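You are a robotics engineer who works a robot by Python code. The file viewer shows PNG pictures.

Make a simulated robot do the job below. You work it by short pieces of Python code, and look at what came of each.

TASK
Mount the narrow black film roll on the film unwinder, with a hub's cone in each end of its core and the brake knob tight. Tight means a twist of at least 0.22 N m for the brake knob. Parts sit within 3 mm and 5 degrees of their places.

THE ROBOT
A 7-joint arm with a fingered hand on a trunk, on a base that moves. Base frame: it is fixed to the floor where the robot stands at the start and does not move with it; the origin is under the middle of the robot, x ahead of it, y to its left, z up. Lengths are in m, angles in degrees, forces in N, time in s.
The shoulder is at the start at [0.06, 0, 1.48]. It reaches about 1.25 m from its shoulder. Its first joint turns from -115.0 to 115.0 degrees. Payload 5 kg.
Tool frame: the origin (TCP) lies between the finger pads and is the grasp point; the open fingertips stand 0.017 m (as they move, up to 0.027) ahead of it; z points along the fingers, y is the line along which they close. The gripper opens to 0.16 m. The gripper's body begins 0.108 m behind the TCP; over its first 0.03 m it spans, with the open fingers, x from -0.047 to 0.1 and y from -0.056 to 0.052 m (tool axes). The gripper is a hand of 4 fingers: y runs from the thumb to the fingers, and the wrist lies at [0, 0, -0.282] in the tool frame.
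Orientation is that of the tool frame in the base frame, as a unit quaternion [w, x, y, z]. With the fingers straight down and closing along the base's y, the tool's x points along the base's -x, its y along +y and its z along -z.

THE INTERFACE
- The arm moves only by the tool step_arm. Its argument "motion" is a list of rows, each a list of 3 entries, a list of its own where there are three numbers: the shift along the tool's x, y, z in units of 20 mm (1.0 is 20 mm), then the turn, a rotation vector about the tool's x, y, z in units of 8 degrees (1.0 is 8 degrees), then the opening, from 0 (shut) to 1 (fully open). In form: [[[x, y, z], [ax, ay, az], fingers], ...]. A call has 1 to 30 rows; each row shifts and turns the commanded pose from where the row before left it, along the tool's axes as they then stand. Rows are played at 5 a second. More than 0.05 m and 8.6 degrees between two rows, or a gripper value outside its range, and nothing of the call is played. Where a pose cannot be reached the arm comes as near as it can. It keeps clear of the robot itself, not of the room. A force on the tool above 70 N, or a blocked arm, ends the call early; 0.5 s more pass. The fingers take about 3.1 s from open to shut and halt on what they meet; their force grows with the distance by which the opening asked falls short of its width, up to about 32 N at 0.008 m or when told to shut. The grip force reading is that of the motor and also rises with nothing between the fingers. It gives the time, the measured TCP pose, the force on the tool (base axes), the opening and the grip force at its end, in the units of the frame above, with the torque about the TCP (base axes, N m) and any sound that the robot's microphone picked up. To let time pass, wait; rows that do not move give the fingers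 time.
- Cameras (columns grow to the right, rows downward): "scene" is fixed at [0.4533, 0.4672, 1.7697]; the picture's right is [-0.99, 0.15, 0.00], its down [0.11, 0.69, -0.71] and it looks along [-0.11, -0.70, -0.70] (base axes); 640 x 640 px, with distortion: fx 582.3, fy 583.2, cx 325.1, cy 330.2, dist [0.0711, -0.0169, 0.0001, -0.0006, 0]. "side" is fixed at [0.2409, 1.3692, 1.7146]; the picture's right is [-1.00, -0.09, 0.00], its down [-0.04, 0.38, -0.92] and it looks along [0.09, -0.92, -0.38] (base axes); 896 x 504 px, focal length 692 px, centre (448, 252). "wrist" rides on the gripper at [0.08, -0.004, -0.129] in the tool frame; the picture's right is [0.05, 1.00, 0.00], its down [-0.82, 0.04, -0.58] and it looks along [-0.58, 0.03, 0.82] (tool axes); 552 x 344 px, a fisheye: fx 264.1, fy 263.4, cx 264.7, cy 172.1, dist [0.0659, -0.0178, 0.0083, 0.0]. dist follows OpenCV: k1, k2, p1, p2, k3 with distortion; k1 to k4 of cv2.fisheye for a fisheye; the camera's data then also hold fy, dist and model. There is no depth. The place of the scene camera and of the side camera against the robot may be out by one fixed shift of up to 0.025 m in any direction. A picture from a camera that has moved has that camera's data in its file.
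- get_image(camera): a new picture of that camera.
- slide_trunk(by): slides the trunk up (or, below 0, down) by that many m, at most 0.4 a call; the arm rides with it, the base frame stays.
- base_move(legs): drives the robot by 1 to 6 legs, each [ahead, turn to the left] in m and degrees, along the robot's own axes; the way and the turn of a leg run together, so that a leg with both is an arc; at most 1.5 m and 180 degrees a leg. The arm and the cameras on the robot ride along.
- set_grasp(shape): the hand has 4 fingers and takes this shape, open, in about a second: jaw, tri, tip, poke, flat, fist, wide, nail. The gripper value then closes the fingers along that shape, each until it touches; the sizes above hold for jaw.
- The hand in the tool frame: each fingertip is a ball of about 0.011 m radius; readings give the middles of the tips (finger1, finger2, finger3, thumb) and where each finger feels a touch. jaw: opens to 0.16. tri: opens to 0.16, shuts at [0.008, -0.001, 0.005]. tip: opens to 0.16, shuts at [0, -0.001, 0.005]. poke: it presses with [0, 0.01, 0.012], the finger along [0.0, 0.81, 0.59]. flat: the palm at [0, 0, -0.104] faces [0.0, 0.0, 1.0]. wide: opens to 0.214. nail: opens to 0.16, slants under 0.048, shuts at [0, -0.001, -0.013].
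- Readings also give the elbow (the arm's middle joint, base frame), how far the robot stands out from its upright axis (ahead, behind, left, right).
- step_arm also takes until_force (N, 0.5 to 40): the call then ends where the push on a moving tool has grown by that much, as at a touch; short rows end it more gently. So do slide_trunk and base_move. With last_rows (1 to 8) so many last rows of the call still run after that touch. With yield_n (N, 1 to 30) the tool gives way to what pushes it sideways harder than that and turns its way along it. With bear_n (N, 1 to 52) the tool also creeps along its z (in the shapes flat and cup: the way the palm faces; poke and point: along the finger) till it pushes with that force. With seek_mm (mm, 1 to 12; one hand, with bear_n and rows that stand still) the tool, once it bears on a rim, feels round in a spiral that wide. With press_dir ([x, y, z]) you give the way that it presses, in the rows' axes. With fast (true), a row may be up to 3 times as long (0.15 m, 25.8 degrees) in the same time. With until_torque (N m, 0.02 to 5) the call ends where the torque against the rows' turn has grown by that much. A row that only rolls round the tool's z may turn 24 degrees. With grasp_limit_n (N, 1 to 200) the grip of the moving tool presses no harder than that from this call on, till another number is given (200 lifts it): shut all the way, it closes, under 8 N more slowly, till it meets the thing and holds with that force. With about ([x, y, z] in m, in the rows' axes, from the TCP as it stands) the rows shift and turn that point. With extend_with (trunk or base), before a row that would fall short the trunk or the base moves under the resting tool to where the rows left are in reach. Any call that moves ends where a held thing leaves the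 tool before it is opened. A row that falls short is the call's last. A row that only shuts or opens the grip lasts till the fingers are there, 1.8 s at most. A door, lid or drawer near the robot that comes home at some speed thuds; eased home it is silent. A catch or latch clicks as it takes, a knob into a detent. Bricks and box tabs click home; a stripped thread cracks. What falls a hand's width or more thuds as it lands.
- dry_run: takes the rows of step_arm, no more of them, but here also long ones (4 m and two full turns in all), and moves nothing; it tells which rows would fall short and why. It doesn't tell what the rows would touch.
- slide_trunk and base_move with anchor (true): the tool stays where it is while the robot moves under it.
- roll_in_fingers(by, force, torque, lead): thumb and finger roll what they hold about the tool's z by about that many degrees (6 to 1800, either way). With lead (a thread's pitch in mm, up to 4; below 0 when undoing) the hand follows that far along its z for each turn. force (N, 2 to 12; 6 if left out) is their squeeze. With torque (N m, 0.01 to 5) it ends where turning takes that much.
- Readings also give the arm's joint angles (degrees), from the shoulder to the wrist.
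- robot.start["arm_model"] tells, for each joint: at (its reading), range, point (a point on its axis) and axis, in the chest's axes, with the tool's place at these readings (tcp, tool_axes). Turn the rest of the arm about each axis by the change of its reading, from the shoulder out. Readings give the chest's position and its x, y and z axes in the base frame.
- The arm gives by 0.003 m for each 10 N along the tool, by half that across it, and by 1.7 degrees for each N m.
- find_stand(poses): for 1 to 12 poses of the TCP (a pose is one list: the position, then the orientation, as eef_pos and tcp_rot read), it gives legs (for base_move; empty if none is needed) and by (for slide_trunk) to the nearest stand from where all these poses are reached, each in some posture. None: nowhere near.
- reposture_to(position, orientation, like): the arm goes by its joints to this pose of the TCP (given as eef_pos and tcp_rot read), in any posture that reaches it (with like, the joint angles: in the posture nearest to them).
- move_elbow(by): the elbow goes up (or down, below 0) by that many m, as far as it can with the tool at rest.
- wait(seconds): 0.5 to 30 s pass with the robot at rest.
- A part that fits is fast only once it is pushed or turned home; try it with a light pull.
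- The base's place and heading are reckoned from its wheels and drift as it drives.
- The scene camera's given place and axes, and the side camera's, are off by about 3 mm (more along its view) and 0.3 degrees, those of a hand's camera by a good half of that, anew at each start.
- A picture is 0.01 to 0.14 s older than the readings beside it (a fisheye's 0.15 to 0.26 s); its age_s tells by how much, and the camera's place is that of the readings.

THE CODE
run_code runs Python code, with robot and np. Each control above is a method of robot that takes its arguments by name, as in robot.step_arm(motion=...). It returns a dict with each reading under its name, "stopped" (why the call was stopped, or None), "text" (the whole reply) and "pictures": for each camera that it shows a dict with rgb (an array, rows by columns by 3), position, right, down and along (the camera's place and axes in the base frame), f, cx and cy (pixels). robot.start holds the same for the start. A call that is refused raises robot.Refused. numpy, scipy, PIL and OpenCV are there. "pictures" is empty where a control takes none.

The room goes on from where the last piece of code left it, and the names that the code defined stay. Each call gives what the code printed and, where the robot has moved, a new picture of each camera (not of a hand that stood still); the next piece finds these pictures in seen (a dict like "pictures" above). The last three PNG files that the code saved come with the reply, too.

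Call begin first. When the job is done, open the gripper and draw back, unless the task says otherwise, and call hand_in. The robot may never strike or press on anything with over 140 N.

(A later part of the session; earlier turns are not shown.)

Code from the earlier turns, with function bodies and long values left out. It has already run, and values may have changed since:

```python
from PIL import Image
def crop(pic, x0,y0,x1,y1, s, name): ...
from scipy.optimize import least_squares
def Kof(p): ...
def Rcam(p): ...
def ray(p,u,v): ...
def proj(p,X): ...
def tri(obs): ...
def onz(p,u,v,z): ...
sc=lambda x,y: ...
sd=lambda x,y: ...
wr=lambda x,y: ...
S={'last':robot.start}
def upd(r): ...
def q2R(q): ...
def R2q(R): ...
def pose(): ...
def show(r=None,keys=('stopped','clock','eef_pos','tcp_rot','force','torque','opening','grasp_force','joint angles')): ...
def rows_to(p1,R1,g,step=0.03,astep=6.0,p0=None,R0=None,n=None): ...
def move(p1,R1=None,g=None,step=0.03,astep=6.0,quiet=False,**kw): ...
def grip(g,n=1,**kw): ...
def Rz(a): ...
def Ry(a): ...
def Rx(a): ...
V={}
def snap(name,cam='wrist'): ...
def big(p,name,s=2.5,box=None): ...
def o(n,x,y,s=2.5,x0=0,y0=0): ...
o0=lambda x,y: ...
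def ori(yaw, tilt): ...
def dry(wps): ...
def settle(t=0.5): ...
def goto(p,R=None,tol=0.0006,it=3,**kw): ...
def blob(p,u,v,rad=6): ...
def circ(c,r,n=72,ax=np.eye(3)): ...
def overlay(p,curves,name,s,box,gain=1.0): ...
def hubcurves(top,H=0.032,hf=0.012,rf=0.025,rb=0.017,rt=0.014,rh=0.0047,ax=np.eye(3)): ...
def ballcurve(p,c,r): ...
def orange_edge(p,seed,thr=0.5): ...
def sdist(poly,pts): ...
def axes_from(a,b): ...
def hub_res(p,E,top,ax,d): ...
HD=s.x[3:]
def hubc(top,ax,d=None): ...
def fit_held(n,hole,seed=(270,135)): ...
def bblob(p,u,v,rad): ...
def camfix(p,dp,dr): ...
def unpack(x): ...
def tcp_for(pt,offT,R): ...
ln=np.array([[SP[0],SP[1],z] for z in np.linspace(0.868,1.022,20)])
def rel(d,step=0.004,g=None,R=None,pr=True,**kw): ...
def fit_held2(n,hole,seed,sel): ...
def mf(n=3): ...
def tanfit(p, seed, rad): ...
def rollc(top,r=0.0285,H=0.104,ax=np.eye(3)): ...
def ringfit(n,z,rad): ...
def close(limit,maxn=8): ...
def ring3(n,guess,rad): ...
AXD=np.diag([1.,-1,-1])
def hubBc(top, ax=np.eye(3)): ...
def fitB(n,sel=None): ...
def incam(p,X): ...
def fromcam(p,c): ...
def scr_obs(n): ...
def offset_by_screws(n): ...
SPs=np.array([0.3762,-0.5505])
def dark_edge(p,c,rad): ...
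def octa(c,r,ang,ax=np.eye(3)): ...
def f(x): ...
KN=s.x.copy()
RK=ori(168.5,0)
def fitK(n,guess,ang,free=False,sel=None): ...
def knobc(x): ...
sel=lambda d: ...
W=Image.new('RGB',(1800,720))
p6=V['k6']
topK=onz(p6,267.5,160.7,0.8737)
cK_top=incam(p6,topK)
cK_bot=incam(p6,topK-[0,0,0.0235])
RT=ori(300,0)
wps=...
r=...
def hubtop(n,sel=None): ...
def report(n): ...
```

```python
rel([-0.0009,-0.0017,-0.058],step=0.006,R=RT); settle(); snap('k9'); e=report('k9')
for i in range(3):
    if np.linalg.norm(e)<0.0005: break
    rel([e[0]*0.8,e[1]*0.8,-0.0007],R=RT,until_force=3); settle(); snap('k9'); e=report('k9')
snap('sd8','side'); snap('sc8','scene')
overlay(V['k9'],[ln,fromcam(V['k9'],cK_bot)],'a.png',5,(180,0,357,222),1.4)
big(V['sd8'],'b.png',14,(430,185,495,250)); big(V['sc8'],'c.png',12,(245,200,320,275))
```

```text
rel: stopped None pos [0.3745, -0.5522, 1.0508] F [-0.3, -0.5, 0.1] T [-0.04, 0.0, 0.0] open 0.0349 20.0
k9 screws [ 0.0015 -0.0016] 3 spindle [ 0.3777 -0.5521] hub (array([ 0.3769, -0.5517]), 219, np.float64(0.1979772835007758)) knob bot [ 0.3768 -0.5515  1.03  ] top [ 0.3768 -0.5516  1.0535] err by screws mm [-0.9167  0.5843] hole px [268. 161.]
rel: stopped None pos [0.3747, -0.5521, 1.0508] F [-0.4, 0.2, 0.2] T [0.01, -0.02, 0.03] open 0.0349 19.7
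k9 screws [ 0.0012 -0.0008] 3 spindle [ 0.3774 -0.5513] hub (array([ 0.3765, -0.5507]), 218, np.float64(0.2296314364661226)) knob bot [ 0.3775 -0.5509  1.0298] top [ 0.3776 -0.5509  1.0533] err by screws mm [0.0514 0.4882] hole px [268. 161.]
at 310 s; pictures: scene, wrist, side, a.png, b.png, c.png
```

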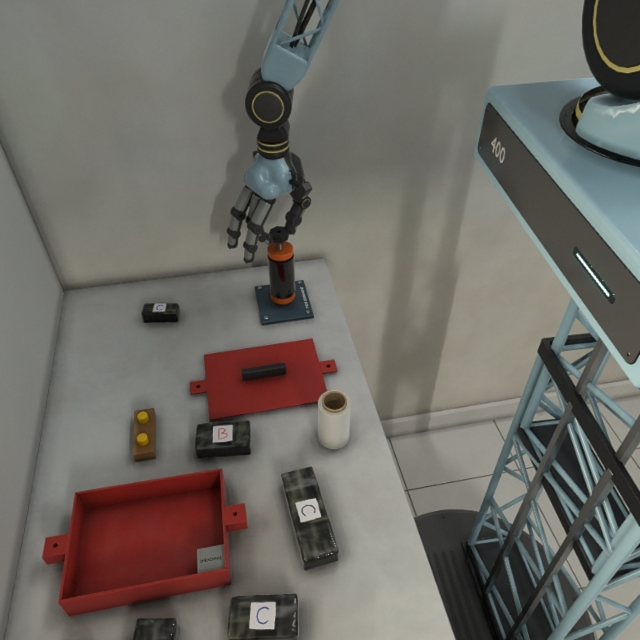

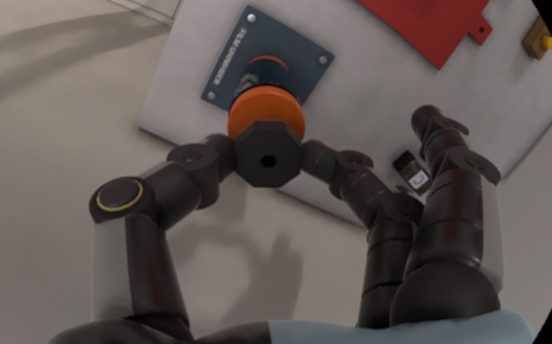

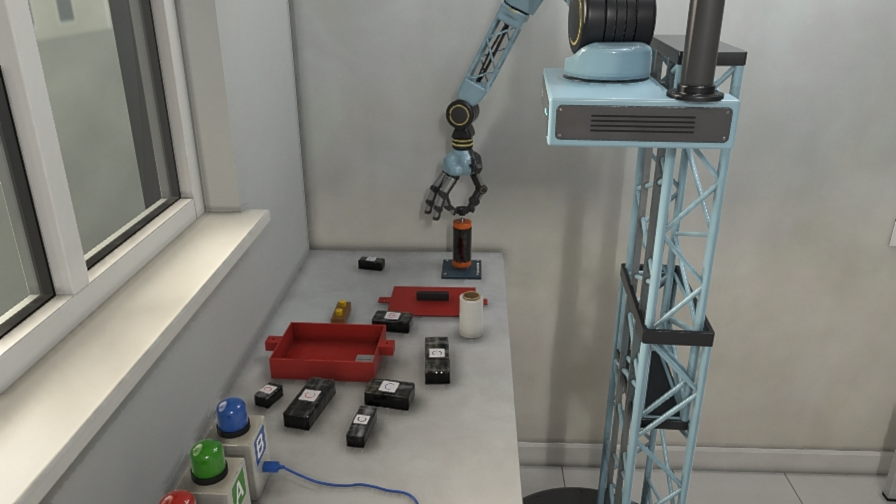

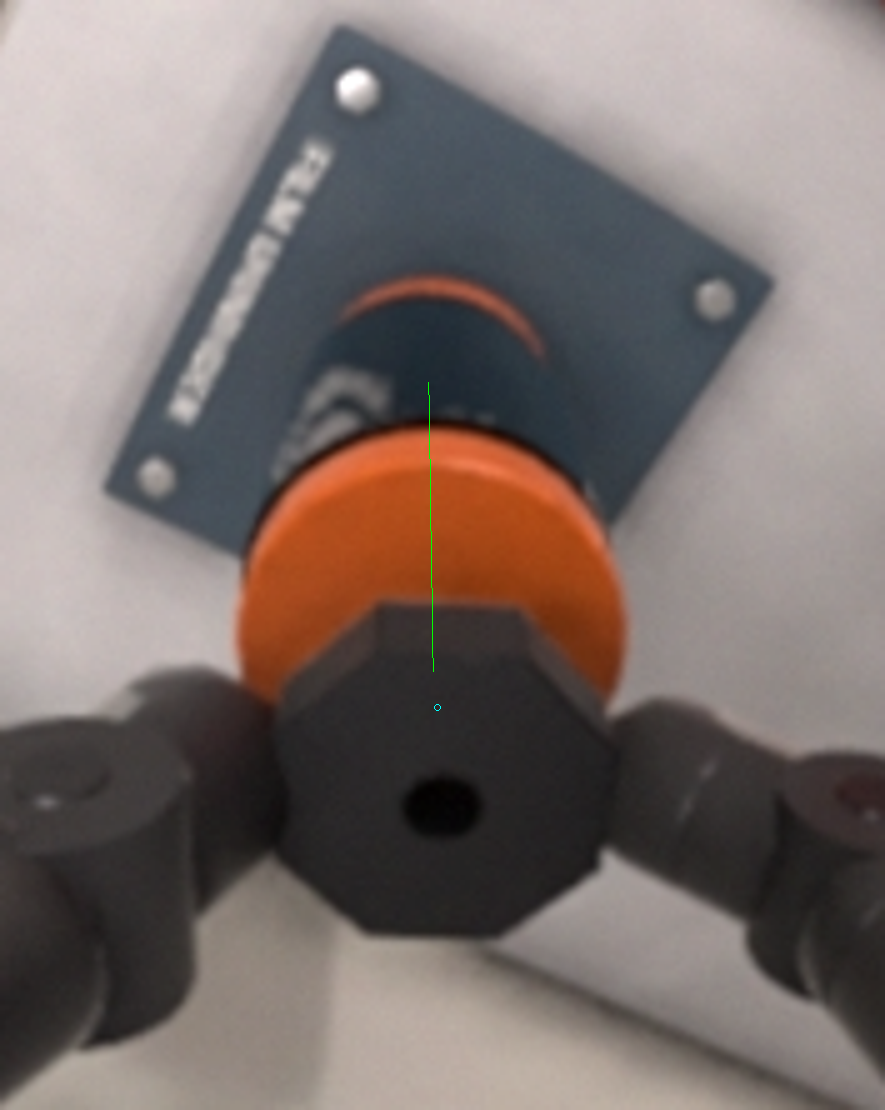

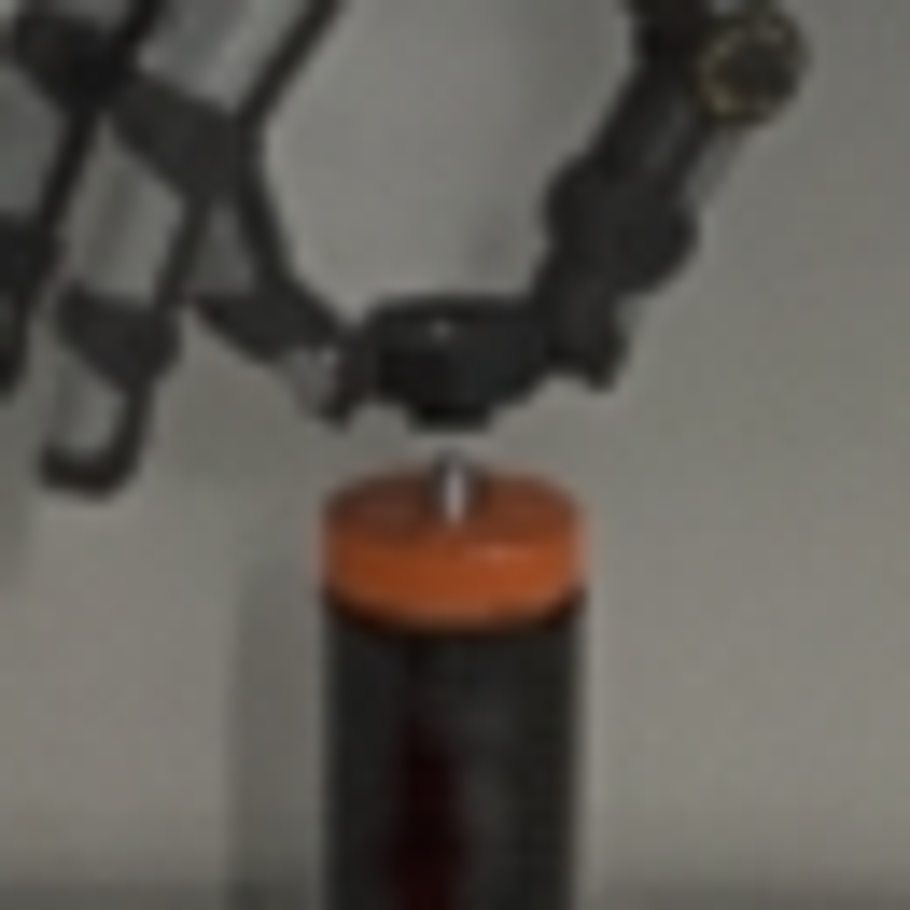

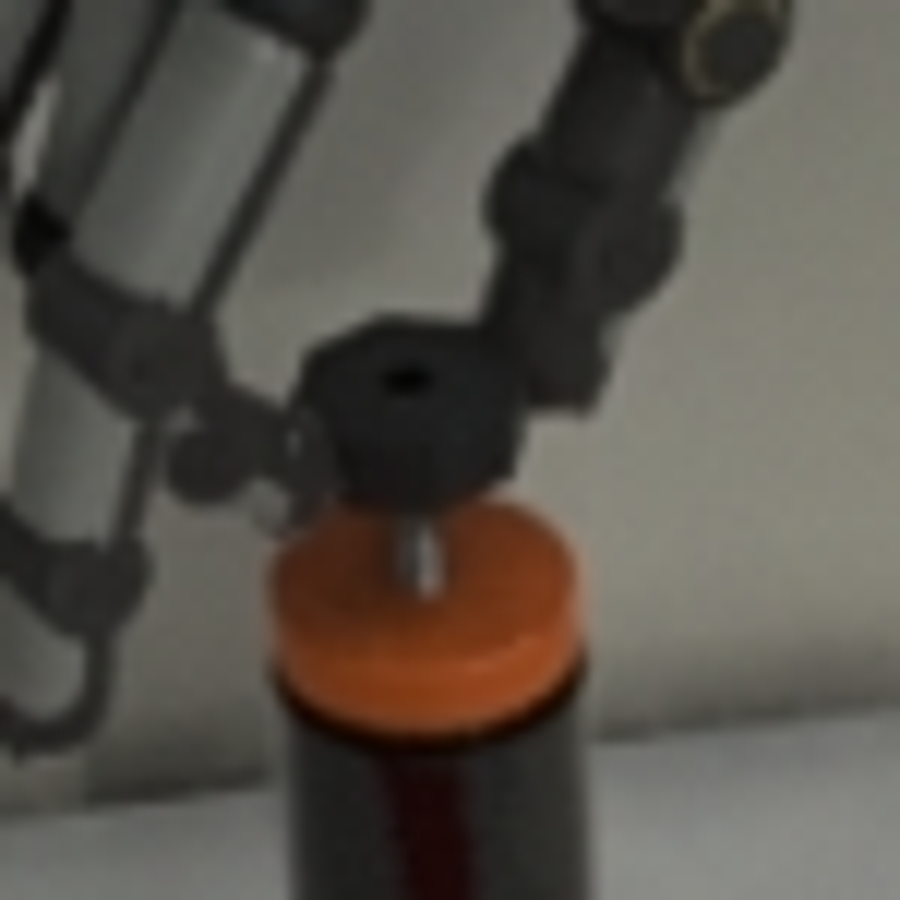

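```python
r=rel([-0.0001,-0.0003,-0.020],step=0.0007,R=RT,until_force=3); print(r['text']); F=mf(5); print(F)
snap('k10'); report('k10'); snap('sd9','side')
overlay(V['k10'],[],'a.png',6,(200,70,340,210),1.8)
big(V['sd9'],'b.png',14,(430,185,495,250))
```

```text
rel: stopped stopped in row 25: the force on the tool changed by as much as was asked; the commanded pose now lies on the row's line, as far along as the tool got pos [0.3755, -0.5522, 1.0344] F [-0.6, -0.1, 1.7] T [0.05, -0.08, -0.01] open 0.0345 19.6
clock: 315.6
eef_pos: [0.3755, -0.5522, 1.0344]
tcp_rot: [-0.001, 0.502, 0.865, 0.003]
force: [-0.6, -0.1, 1.7]
torque: [0.05, -0.08, -0.01]
opening: 0.0345
grasp_force: 19.6
shape: tip
fingertips: [[0.0296, 0.094, 0.0038], [-0.0003, 0.0261, 0.0065], [-0.0302, 0.094, 0.0034], [0.0009, -0.0293, 0.0039]]
touch: [-, [0.0003, 0.0189, 0.0057], -, [0.0003, -0.0194, 0.0045]]
joint angles: [79.9, 73.6, 24.9, 96.4, -64.9, 26.3, -39.5]
elbow: [0.1642, -0.4796, 1.722]
joints allow a turn about the tool's z of: [320.0, -140.0]
trunk travel left (down, up): [-0.974, 0.016]
robot x, y, heading: [0.0012, -0.0038, 0.3]
stands out: [0.488, 0.31, 0.35, 0.609]
chest position: [-0.0, -0.0004, 1.6188]
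chest axes: [[1.0, 0.0001, 0.0], [-0.0001, 1.0, 0.0002], [0.0, -0.0002, 1.0]]
stopped in row 25: the force on the tool changed by as much as was asked; the commanded pose now lies on the row's line, as far along as the tool got
[-0.54 -1.26  0.99]
k10 screws [ 0.0015 -0.002 ] 3 spindle [ 0.3777 -0.5525] hub (array([ 0.3767, -0.5515]), 218, np.float64(0.20877749373076804)) knob bot [ 0.3777 -0.5517  1.0139] top [ 0.3777 -0.5517  1.0374] err by screws mm [-0.0801  0.7881] hole px [267.3 161.1]
at 317 s; pictures: scene, wrist, side, a.png, b.png
```

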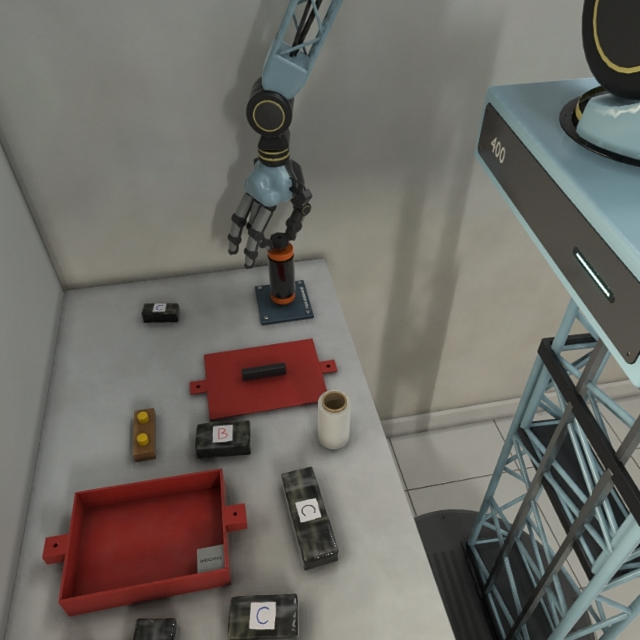

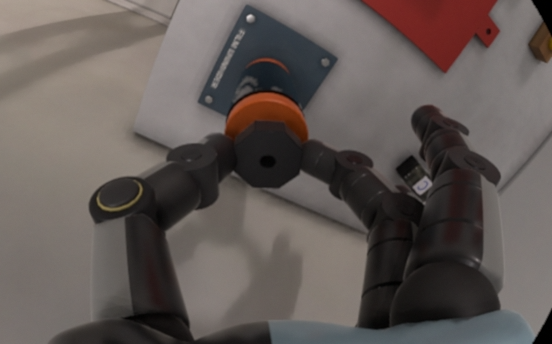

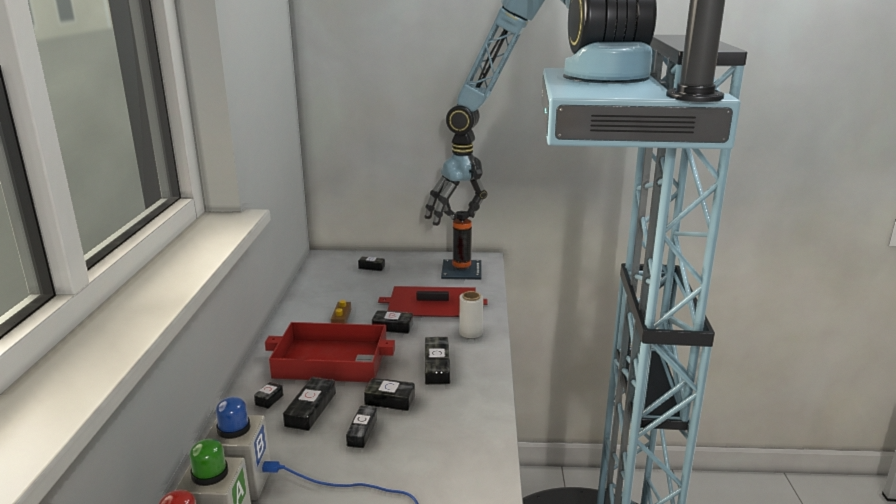

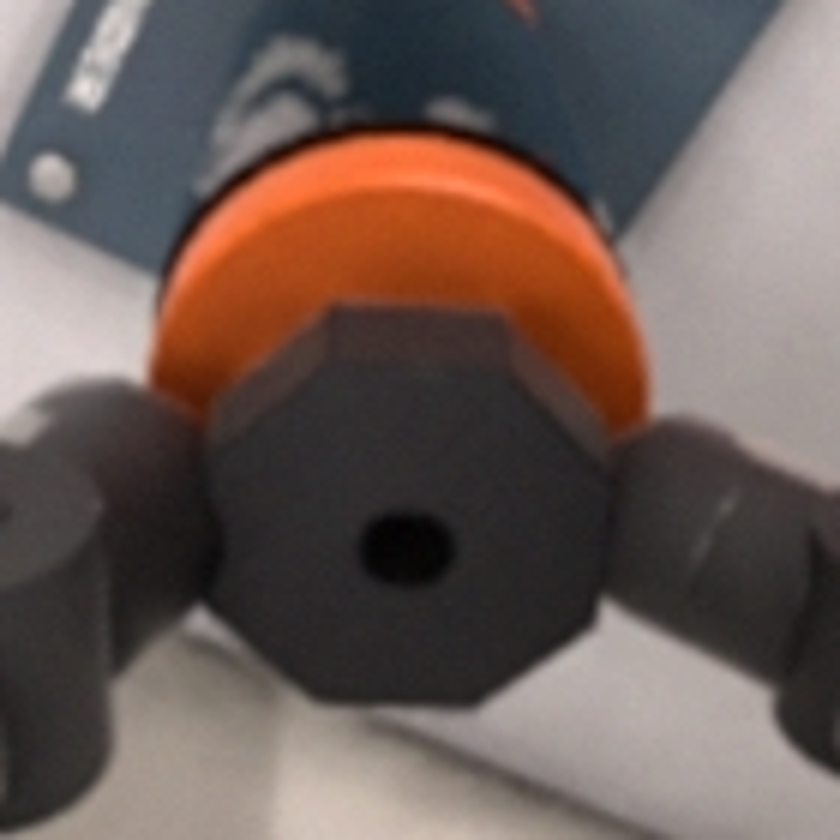

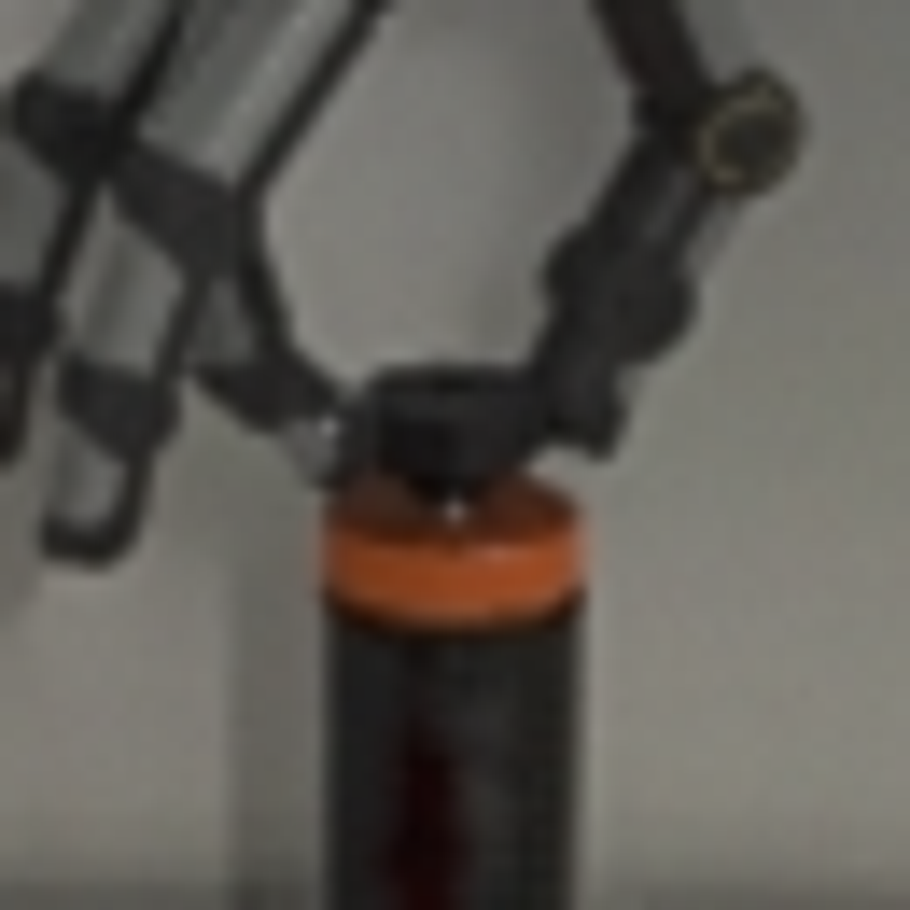

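```python
def yawnow():
    R=pose()[1]; return (np.degrees(np.arctan2(R[1,1],R[0,1]))-90)%360
def turn(deg,per=8.0,lat=(0,0),dz=0.0,**kw):
    n=int(np.ceil(abs(deg)/per)); R=pose()[1]; rows=[]
    d=np.array([lat[0],lat[1],dz])/n
    for i in range(n):
        rows.append([((R.T@d)/0.02).tolist(),[0,0,deg/n/8],float(S['g'])]); R=R@Rz(deg/n)
    r=upd(robot.step_arm(motion=rows,**kw)); return r
def ft(n=4):
    Ts=[];Fs=[]
    for i in range(n):
        r=upd(robot.step_arm(motion=[[[0,0,0],[0,0,0],float(S['g'])]]*2)); Ts.append(r['torque']); Fs.append(r['force'])
    return np.mean(Fs,0),np.mean(Ts,0)
F=np.array([-0.54,-1.26,0.99])
for i in range(3):
    r=turn(45,per=5,lat=np.clip(F[:2]*0.0002,-0.0006,0.0006),bear_n=3,until_torque=0.15); st=r['stopped']; txt=r['text']
    F,T=ft(3); r=S['last']
    print(i,st,r['eef_pos'],'yaw',round(yawnow(),1),'F',F,'T',T,r['opening'],r['joint angles'],[l for l in txt.split('\n') if 'sound' in l or 'click' in l or 'heard' in l])
    if st: break
snap('k11'); overlay(V['k11'],[],'a.png',6,(200,70,340,210),1.8); print(txt)
```

```text
0 None [0.3756, -0.5524, 1.0342] yaw 254.8 F [-0.9    -2.9     0.7333] T [-0.02   -0.0467  0.0267] 0.0349 [73.4, 71.3, 16.4, 96.4, -49.7, 20.2, -4.9] []
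1 None [0.3757, -0.5533, 1.0349] yaw 210.0 F [0.7667 0.1333 0.8   ] T [-0.0767 -0.04    0.0233] 0.0349 [67.0, 70.0, 8.4, 96.3, -29.9, 16.2, 24.9] []
2 None [0.3753, -0.5533, 1.0346] yaw 165.1 F [0.1333 0.4333 3.9667] T [-0.0333  0.0067  0.02  ] 0.035 [62.0, 69.6, 2.1, 96.5, -8.2, 14.1, 51.7] []
clock: 326.0
eef_pos: [0.3753, -0.5533, 1.0345]
tcp_rot: [-0.001, 0.991, -0.13, 0.001]
force: [-0.5, 1.3, 4.5]
torque: [-0.02, 0.0, 0.01]
opening: 0.035
grasp_force: 20.3
shape: tip
fingertips: [[0.0296, 0.094, 0.0038], [-0.0003, 0.0261, 0.0065], [-0.0302, 0.094, 0.0034], [0.0009, -0.0293, 0.0039]]
touch: [-, [-0.0001, 0.0191, 0.0064], -, [0.0003, -0.0204, 0.0035]]
joint angles: [62.0, 69.6, 2.1, 96.4, -8.2, 14.1, 51.7]
elbow: [0.2858, -0.4246, 1.7511]
joints allow a turn about the tool's z of: [180.0, -270.0]
trunk travel left (down, up): [-0.974, 0.016]
robot x, y, heading: [0.0012, -0.0038, 0.3]
stands out: [0.482, 0.31, 0.35, 0.666]
chest position: [0.0008, 0.0001, 1.6187]
chest axes: [[1.0, -0.0001, 0.0], [0.0001, 1.0, -0.0001], [0.0, 0.0001, 1.0]]
at 327 s; pictures: scene, wrist, side, a.png
```

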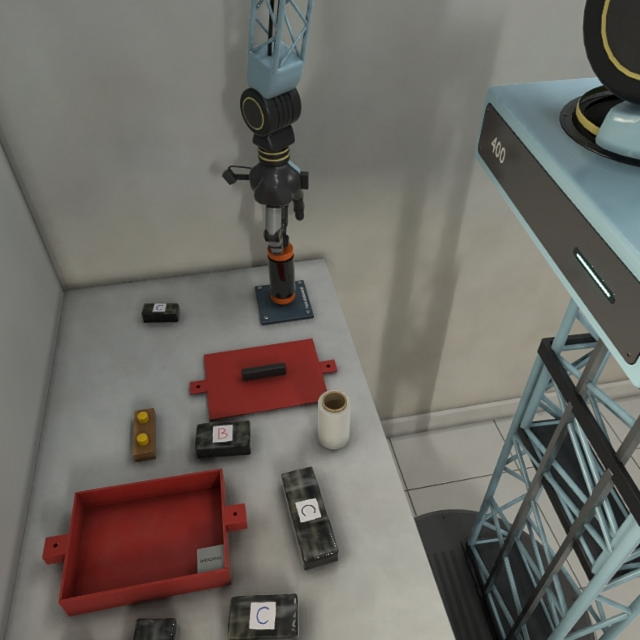

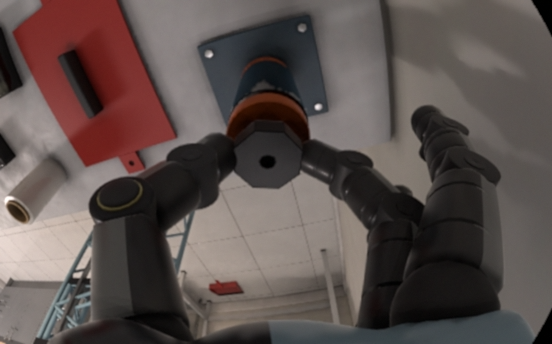

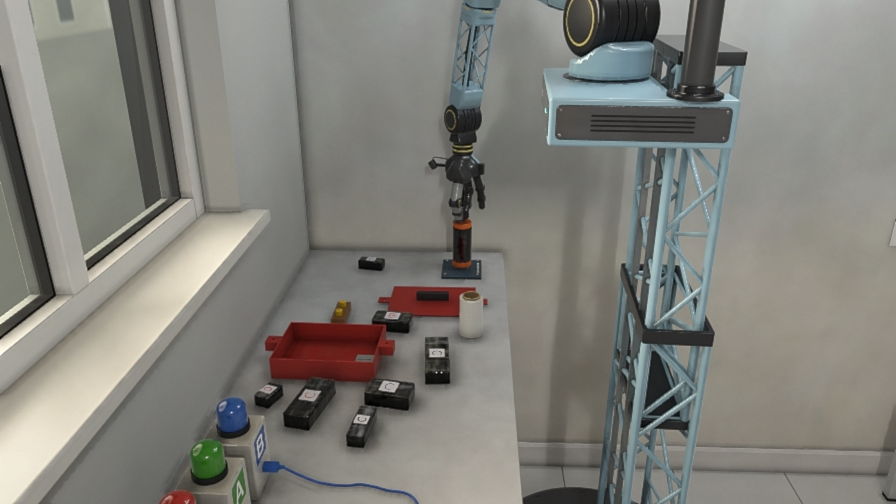

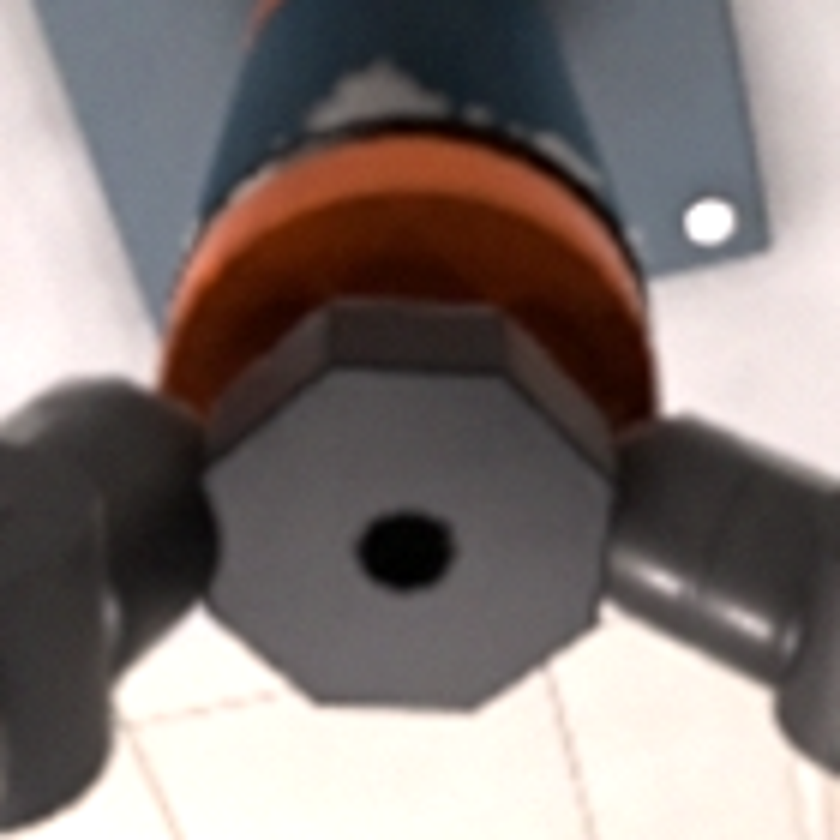

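```python
for i in range(3):
    r=turn(45,per=5,lat=np.clip(F[:2]*0.0002,-0.0006,0.0006),bear_n=3,until_torque=0.15); st=r['stopped']; txt=r['text']
    F,T=ft(3); r=S['last']
    print(i,st,r['eef_pos'],'yaw',round(yawnow(),1),'F',F,'T',T,r['opening'],r['joint angles'],[l for l in txt.split('\n') if 'sound' in l or 'click' in l or 'heard' in l])
    if st: break
snap('k12'); print(V['k12']['position'],V['k10']['position'])
for i in range(4):
    r=rel([0,0,0.0007],pr=False); F=mf(4); print(S['last']['eef_pos'],F)
    if F[2]<-2.5: break
overlay(V['k12'],[],'a.png',6,(200,70,340,210),1.8)
```

```text
0 None [0.3745, -0.5527, 1.0339] yaw 119.7 F [-0.4333  0.3     3.3   ] T [-0.0367  0.0133  0.0367] 0.035 [57.3, 69.7, -3.8, 96.4, 14.0, 14.6, 78.1] []
1 None [0.3743, -0.5524, 1.0337] yaw 74.6 F [0.6333 0.2667 3.0333] T [ 0.01   -0.0067  0.0167] 0.035 [52.3, 70.3, -10.3, 96.2, 35.3, 17.1, 105.5] []
2 None [0.3748, -0.5523, 1.0345] yaw 29.8 F [0.2667 1.0333 3.6333] T [0.0167 0.01   0.0333] 0.035 [46.4, 71.7, -17.7, 96.4, 53.9, 21.2, 136.1] []
[ 0.3074 -0.5949  1.1633] [ 0.3321 -0.4849  1.1635]
[0.3749, -0.5523, 1.0347] [0.18 0.87 1.27]
[0.3749, -0.5523, 1.0347] [0.01 0.91 1.09]
[0.3748, -0.5524, 1.0349] [-0.13  2.7  -1.35]
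[0.3748, -0.5524, 1.0349] [ 0.06  2.72 -1.4 ]
at 344 s; pictures: scene, wrist, side, a.png
```

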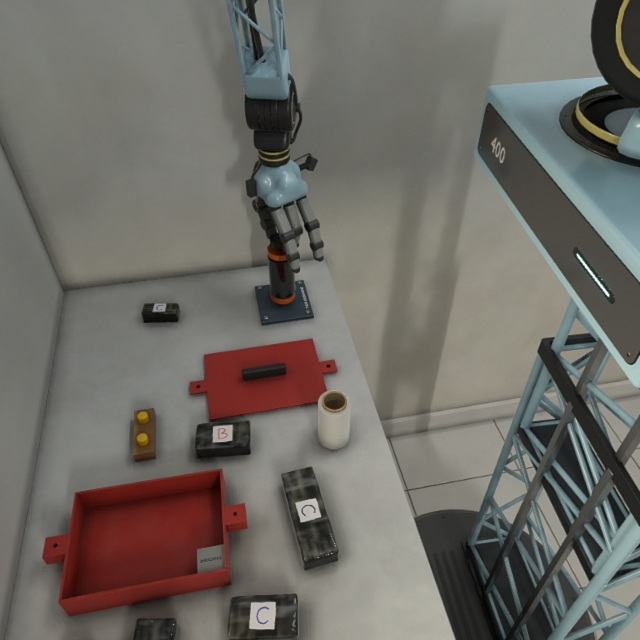

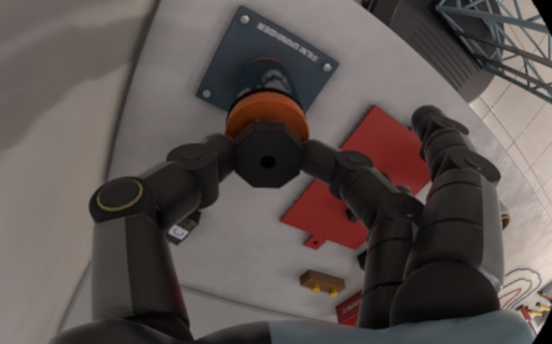

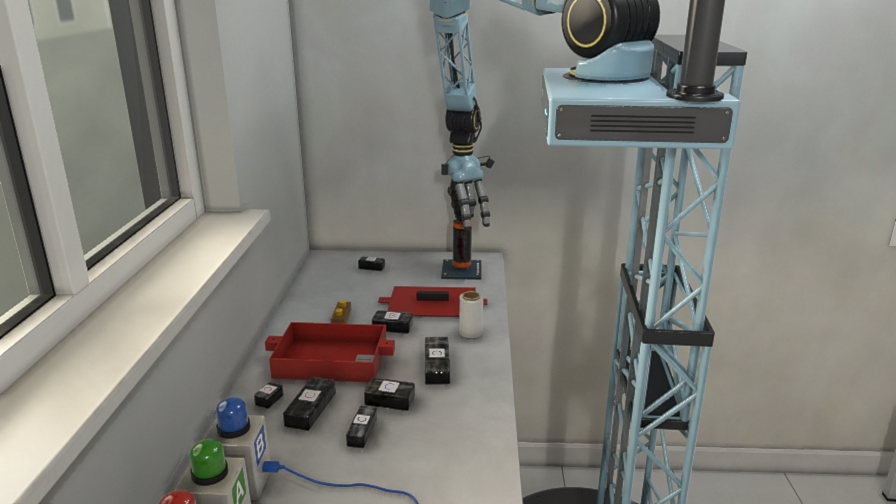

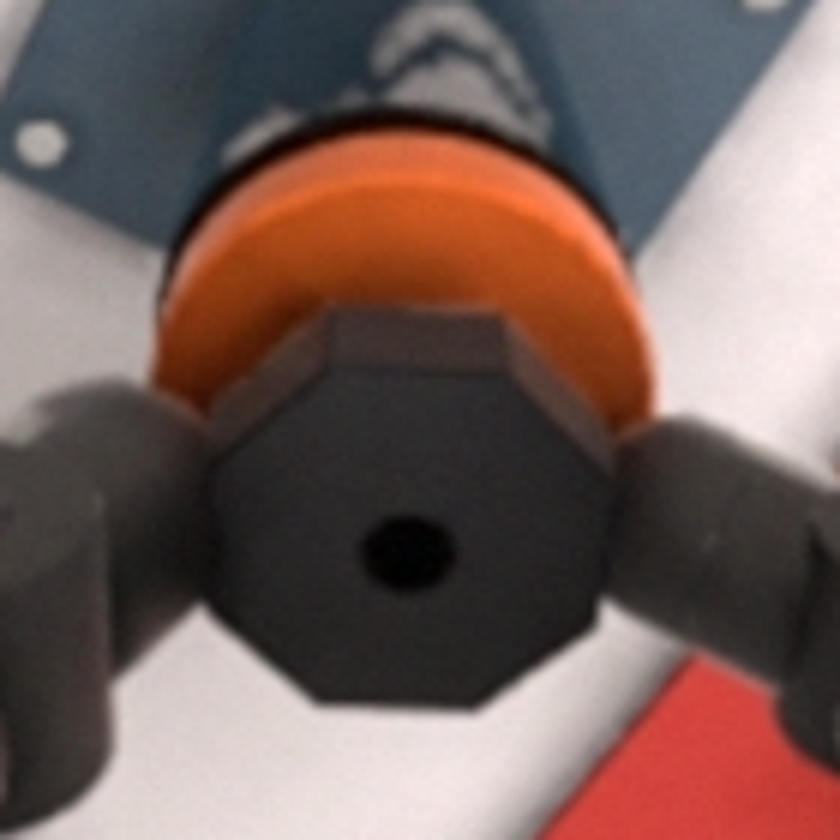

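```python
r=rel([0,0.0008,0],pr=False); F=mf(4); print(S['last']['eef_pos'],F)
for i in range(5):
    r=rel([0,0,0.0008],pr=False); F=mf(4); print(S['last']['eef_pos'],F)
    if F[2]<-3.5: break
```

```text
[0.3747, -0.5523, 1.035] [ 1.36  0.79 -2.13]
[0.374, -0.5528, 1.0352] [ 0.62  1.2  -4.73]
at 346 s; pictures: scene, wrist, side
```

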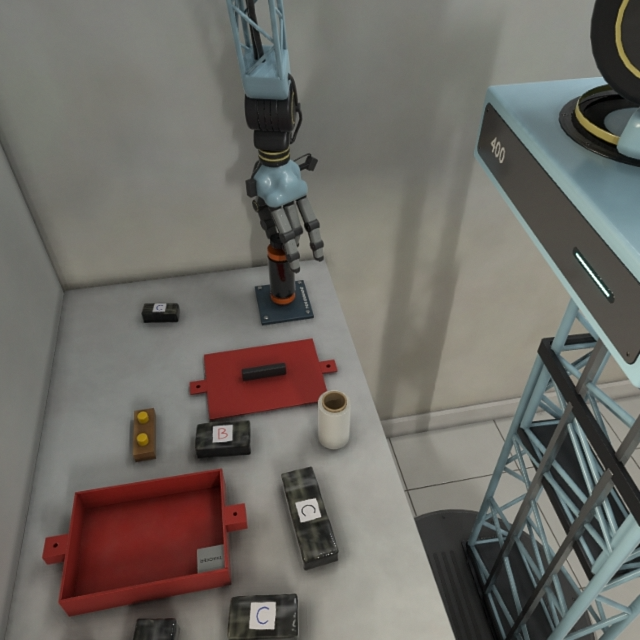

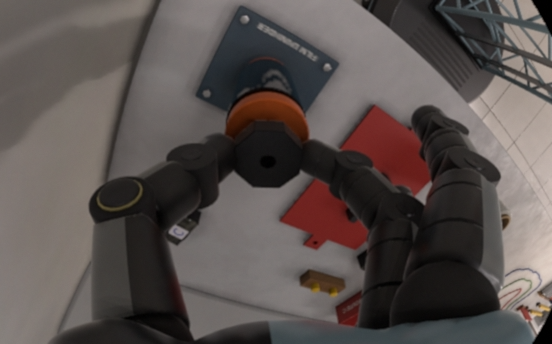

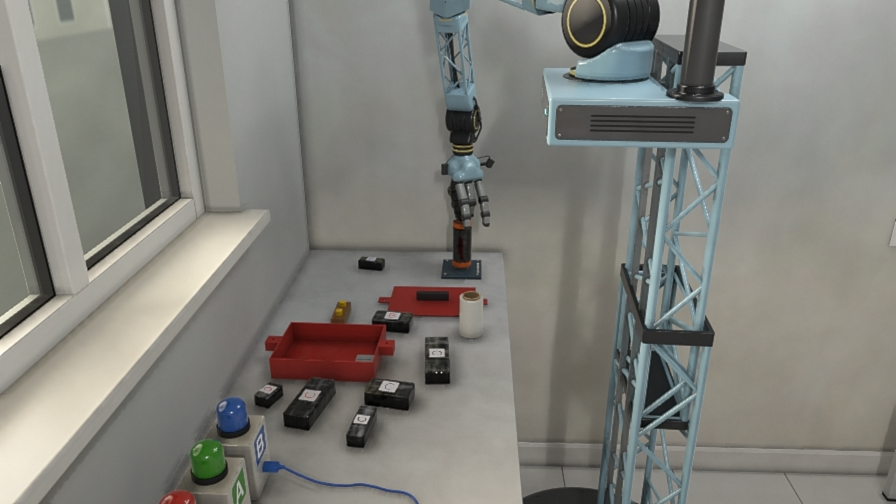

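```python
r=rel([0,0,-0.0015],pr=False); print(mf(4))
def sounds(txt): return [l for l in txt.split('\n') if any(w in l for w in ('sound','click','heard','crack','thud'))]
def regrip(back,limit=20):
    r=grip(0.33,2); r=grip(0.33,1)
    r=turn(-back,per=12,until_force=5)
    if r['stopped']: print('back stopped',r['text']); return False
    settle(); r=close(limit); F,T=ft(2); print('  regrip yaw',round(yawnow(),1),r['eef_pos'],r['opening'],r['grasp_force'],'F',F,'T',T,r['stands out'])
    return True
def stroke(n,tq=0.12):
    F,T=ft(1)
    for i in range(n):
        r=turn(45,per=5,lat=np.clip(F[:2]*0.0002,-0.0006,0.0006),bear_n=3,until_torque=tq); st=r['stopped']; txt=r['text']
        F,T=ft(3); r=S['last']
        print(i,st,r['eef_pos'],'yaw',round(yawnow(),1),'F',F,'Tz',round(T[2],3),r['opening'],'j7',r['joint angles'][6],sounds(txt))
        if st or T[2]>tq: return False
    return True
ok=regrip(90) and stroke(2)
if ok: ok=regrip(90) and stroke(2)
snap('k13'); overlay(V['k13'],[],'a.png',6,(200,70,340,210),1.8)
```

```text
[-0.03  1.37 -3.28]
  regrip yaw 119.3 [0.3758, -0.5521, 1.0352] 0.0346 20.5 F [-0.05  0.5   0.6 ] T [-0.03  0.05 -0.01] [0.454, 0.31, 0.35, 0.648]
0 None [0.3751, -0.5521, 1.0346] yaw 74.9 F [1.8333 0.7333 2.8667] Tz 0.027 0.0343 j7 102.1 []
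1 None [0.3751, -0.5524, 1.0344] yaw 29.7 F [ 2.6333 -2.0667  3.6   ] Tz 0.02 0.0346 j7 134.2 []
  regrip yaw 119.5 [0.3742, -0.5504, 1.0322] 0.0353 19.6 F [-0.35  0.2  -0.25] T [-0.01   0.025 -0.005] [0.454, 0.31, 0.35, 0.647]
0 None [0.3748, -0.5513, 1.0316] yaw 74.9 F [ 0.7667 -0.5667  2.7   ] Tz 0.03 0.035 j7 99.5 []
1 None [0.3753, -0.5517, 1.0313] yaw 30.0 F [ 2.2667 -2.3333  2.7667] Tz 0.027 0.035 j7 131.9 []
at 381 s; pictures: scene, wrist, side, a.png
```

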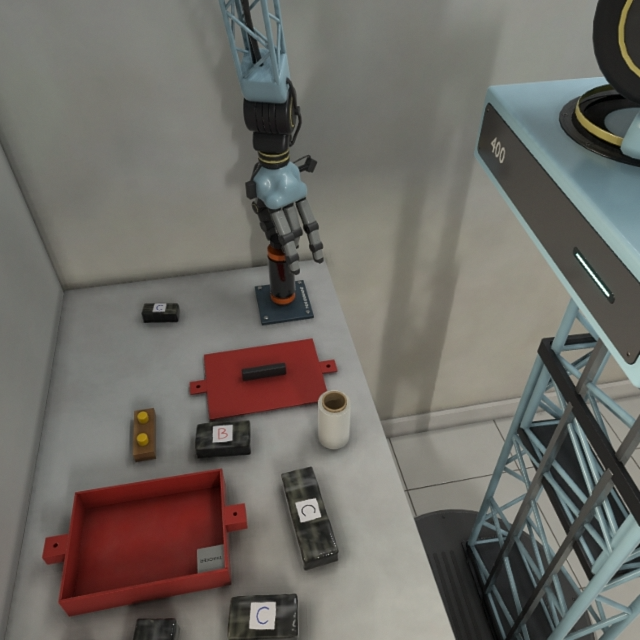

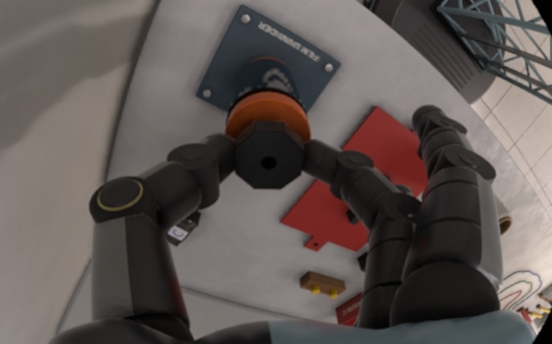

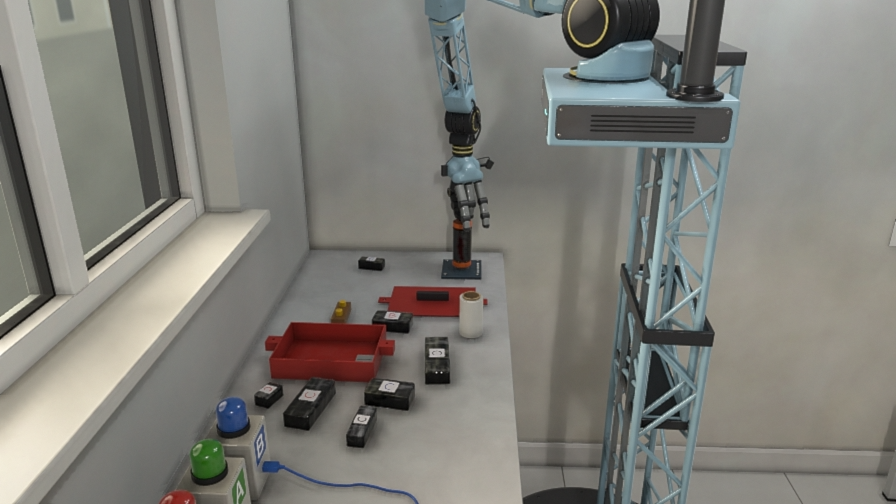

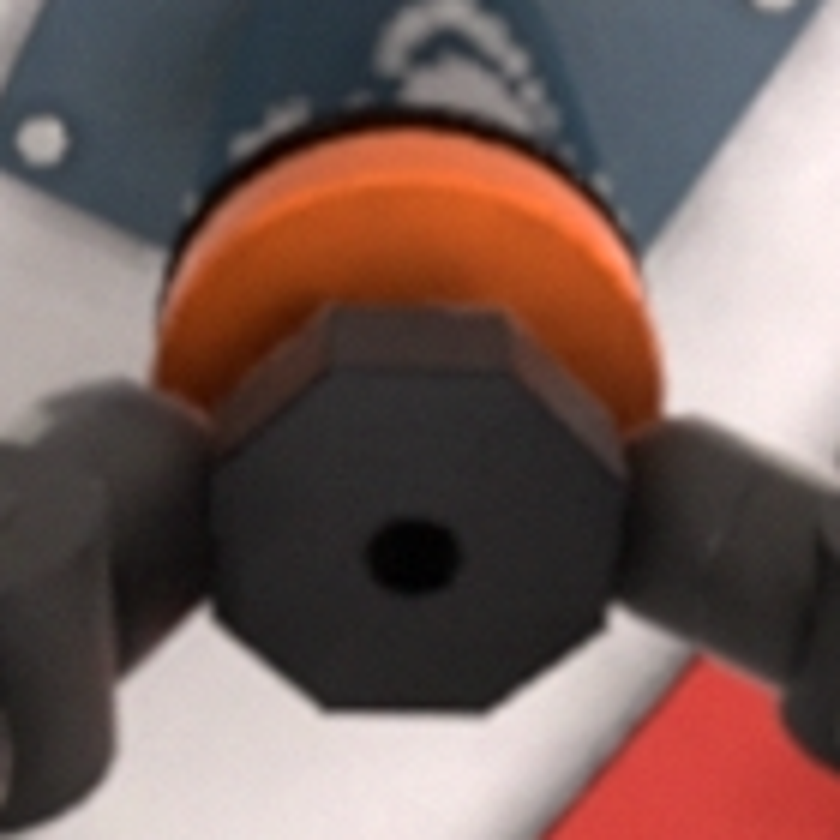

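```python
S['tot']=450
def regrip(back,limit=20):
    r=grip(0.33,2); r=grip(0.33,1)
    p,R=pose(); zt=1.0350-0.00125*S['tot']/360
    r=turn(-back,per=12,dz=zt-p[2],until_force=5)
    if r['stopped']: print('back stopped',r['text']); return False
    settle(); r=close(limit); F,T=ft(2); p=snap('kk'); print('  regrip yaw',round(yawnow(),1),r['eef_pos'],r['opening'],r['grasp_force'],'F',F,'hole',np.round(blob(p,267.5,160.7,9.5),1),'tot',S['tot'])
    return True
for k in range(6):
    ok=regrip(90)
    if not ok: break
    ok=stroke(2); S['tot']+=120-yawnow()
    if not ok: break
snap('k14'); overlay(V['k14'],[],'a.png',6,(200,70,340,210),1.8)
snap('sd10','side'); big(V['sd10'],'b.png',14,(430,185,495,250))
```

```text
regrip yaw 119.7 [0.3737, -0.552, 1.0331] 0.0351 20.6 F [-1.  -0.5  0.7] hole [268.8 160. ] tot 450
0 None [0.3745, -0.5511, 1.034] yaw 75.0 F [1.7    0.6333 2.3333] Tz 0.037 0.035 j7 96.7 []
1 None [0.3751, -0.5516, 1.0339] yaw 29.8 F [ 3.4667 -2.9     2.4333] Tz 0.057 0.0352 j7 130.9 []
  regrip yaw 119.7 [0.3747, -0.5512, 1.0335] 0.0351 19.8 F [ 0.15  0.9  -0.1 ] hole [269.2 159.2] tot 540.2035259701399
0 None [0.3769, -0.5505, 1.033] yaw 74.9 F [1.9667 0.4    2.8   ] Tz 0.033 0.0353 j7 94.8 []
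1 None [0.3761, -0.5512, 1.0321] yaw 29.5 F [ 4.3667 -2.1667  1.7333] Tz 0.04 0.0346 j7 130.2 []
  regrip yaw 119.7 [0.3749, -0.551, 1.0311] 0.0342 20.3 F [ 0.1   0.45 -0.3 ] hole [268.9 160.6] tot 630.6579783719376
0 None [0.3751, -0.5516, 1.03] yaw 74.9 F [2.5    0.8    3.5667] Tz 0.027 0.0342 j7 93.4 []
1 None [0.3751, -0.5514, 1.031] yaw 29.8 F [ 2.5    -1.8333  3.8   ] Tz 0.02 0.0341 j7 129.1 []
  regrip yaw 119.9 [0.3753, -0.5509, 1.0307] 0.035 20.4 F [ 0.35 -1.3  -0.05] hole [269.7 163. ] tot 720.8612057796055
0 None [0.3751, -0.5519, 1.0287] yaw 75.1 F [ 2.5333 -2.8667  3.2667] Tz 0.033 0.0348 j7 92.0 []
1 None [0.3754, -0.5523, 1.0294] yaw 29.9 F [ 1.5667 -2.7     2.8333] Tz 0.06 0.0348 j7 128.6 []
  regrip yaw 119.7 [0.3745, -0.5521, 1.0311] 0.0356 20.1 F [-0.35  1.   -0.1 ] hole [268.6 162.2] tot 810.9540476977767
0 None [0.3749, -0.5507, 1.0303] yaw 74.9 F [0.4    1.6    3.4333] Tz 0.03 0.0353 j7 91.3 []
1 None [0.3751, -0.551, 1.0302] yaw 29.8 F [ 1.6333 -2.0667  2.9667] Tz 0.04 0.0355 j7 128.7 []
  regrip yaw 120.0 [0.3763, -0.5517, 1.0312] 0.0348 19.5 F [-1.7  -0.85 -0.15] hole [268.8 161.1] tot 901.157786750245
0 None [0.3752, -0.5519, 1.0321] yaw 74.9 F [ 0.7333 -0.8333  3.8   ] Tz 0.037 0.0346 j7 90.8 []
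1 None [0.3754, -0.5522, 1.0319] yaw 29.9 F [ 1.1667 -0.6333  3.1   ] Tz 0.043 0.0346 j7 128.2 []
at 483 s; pictures: scene, wrist, side, a.png, b.png
```

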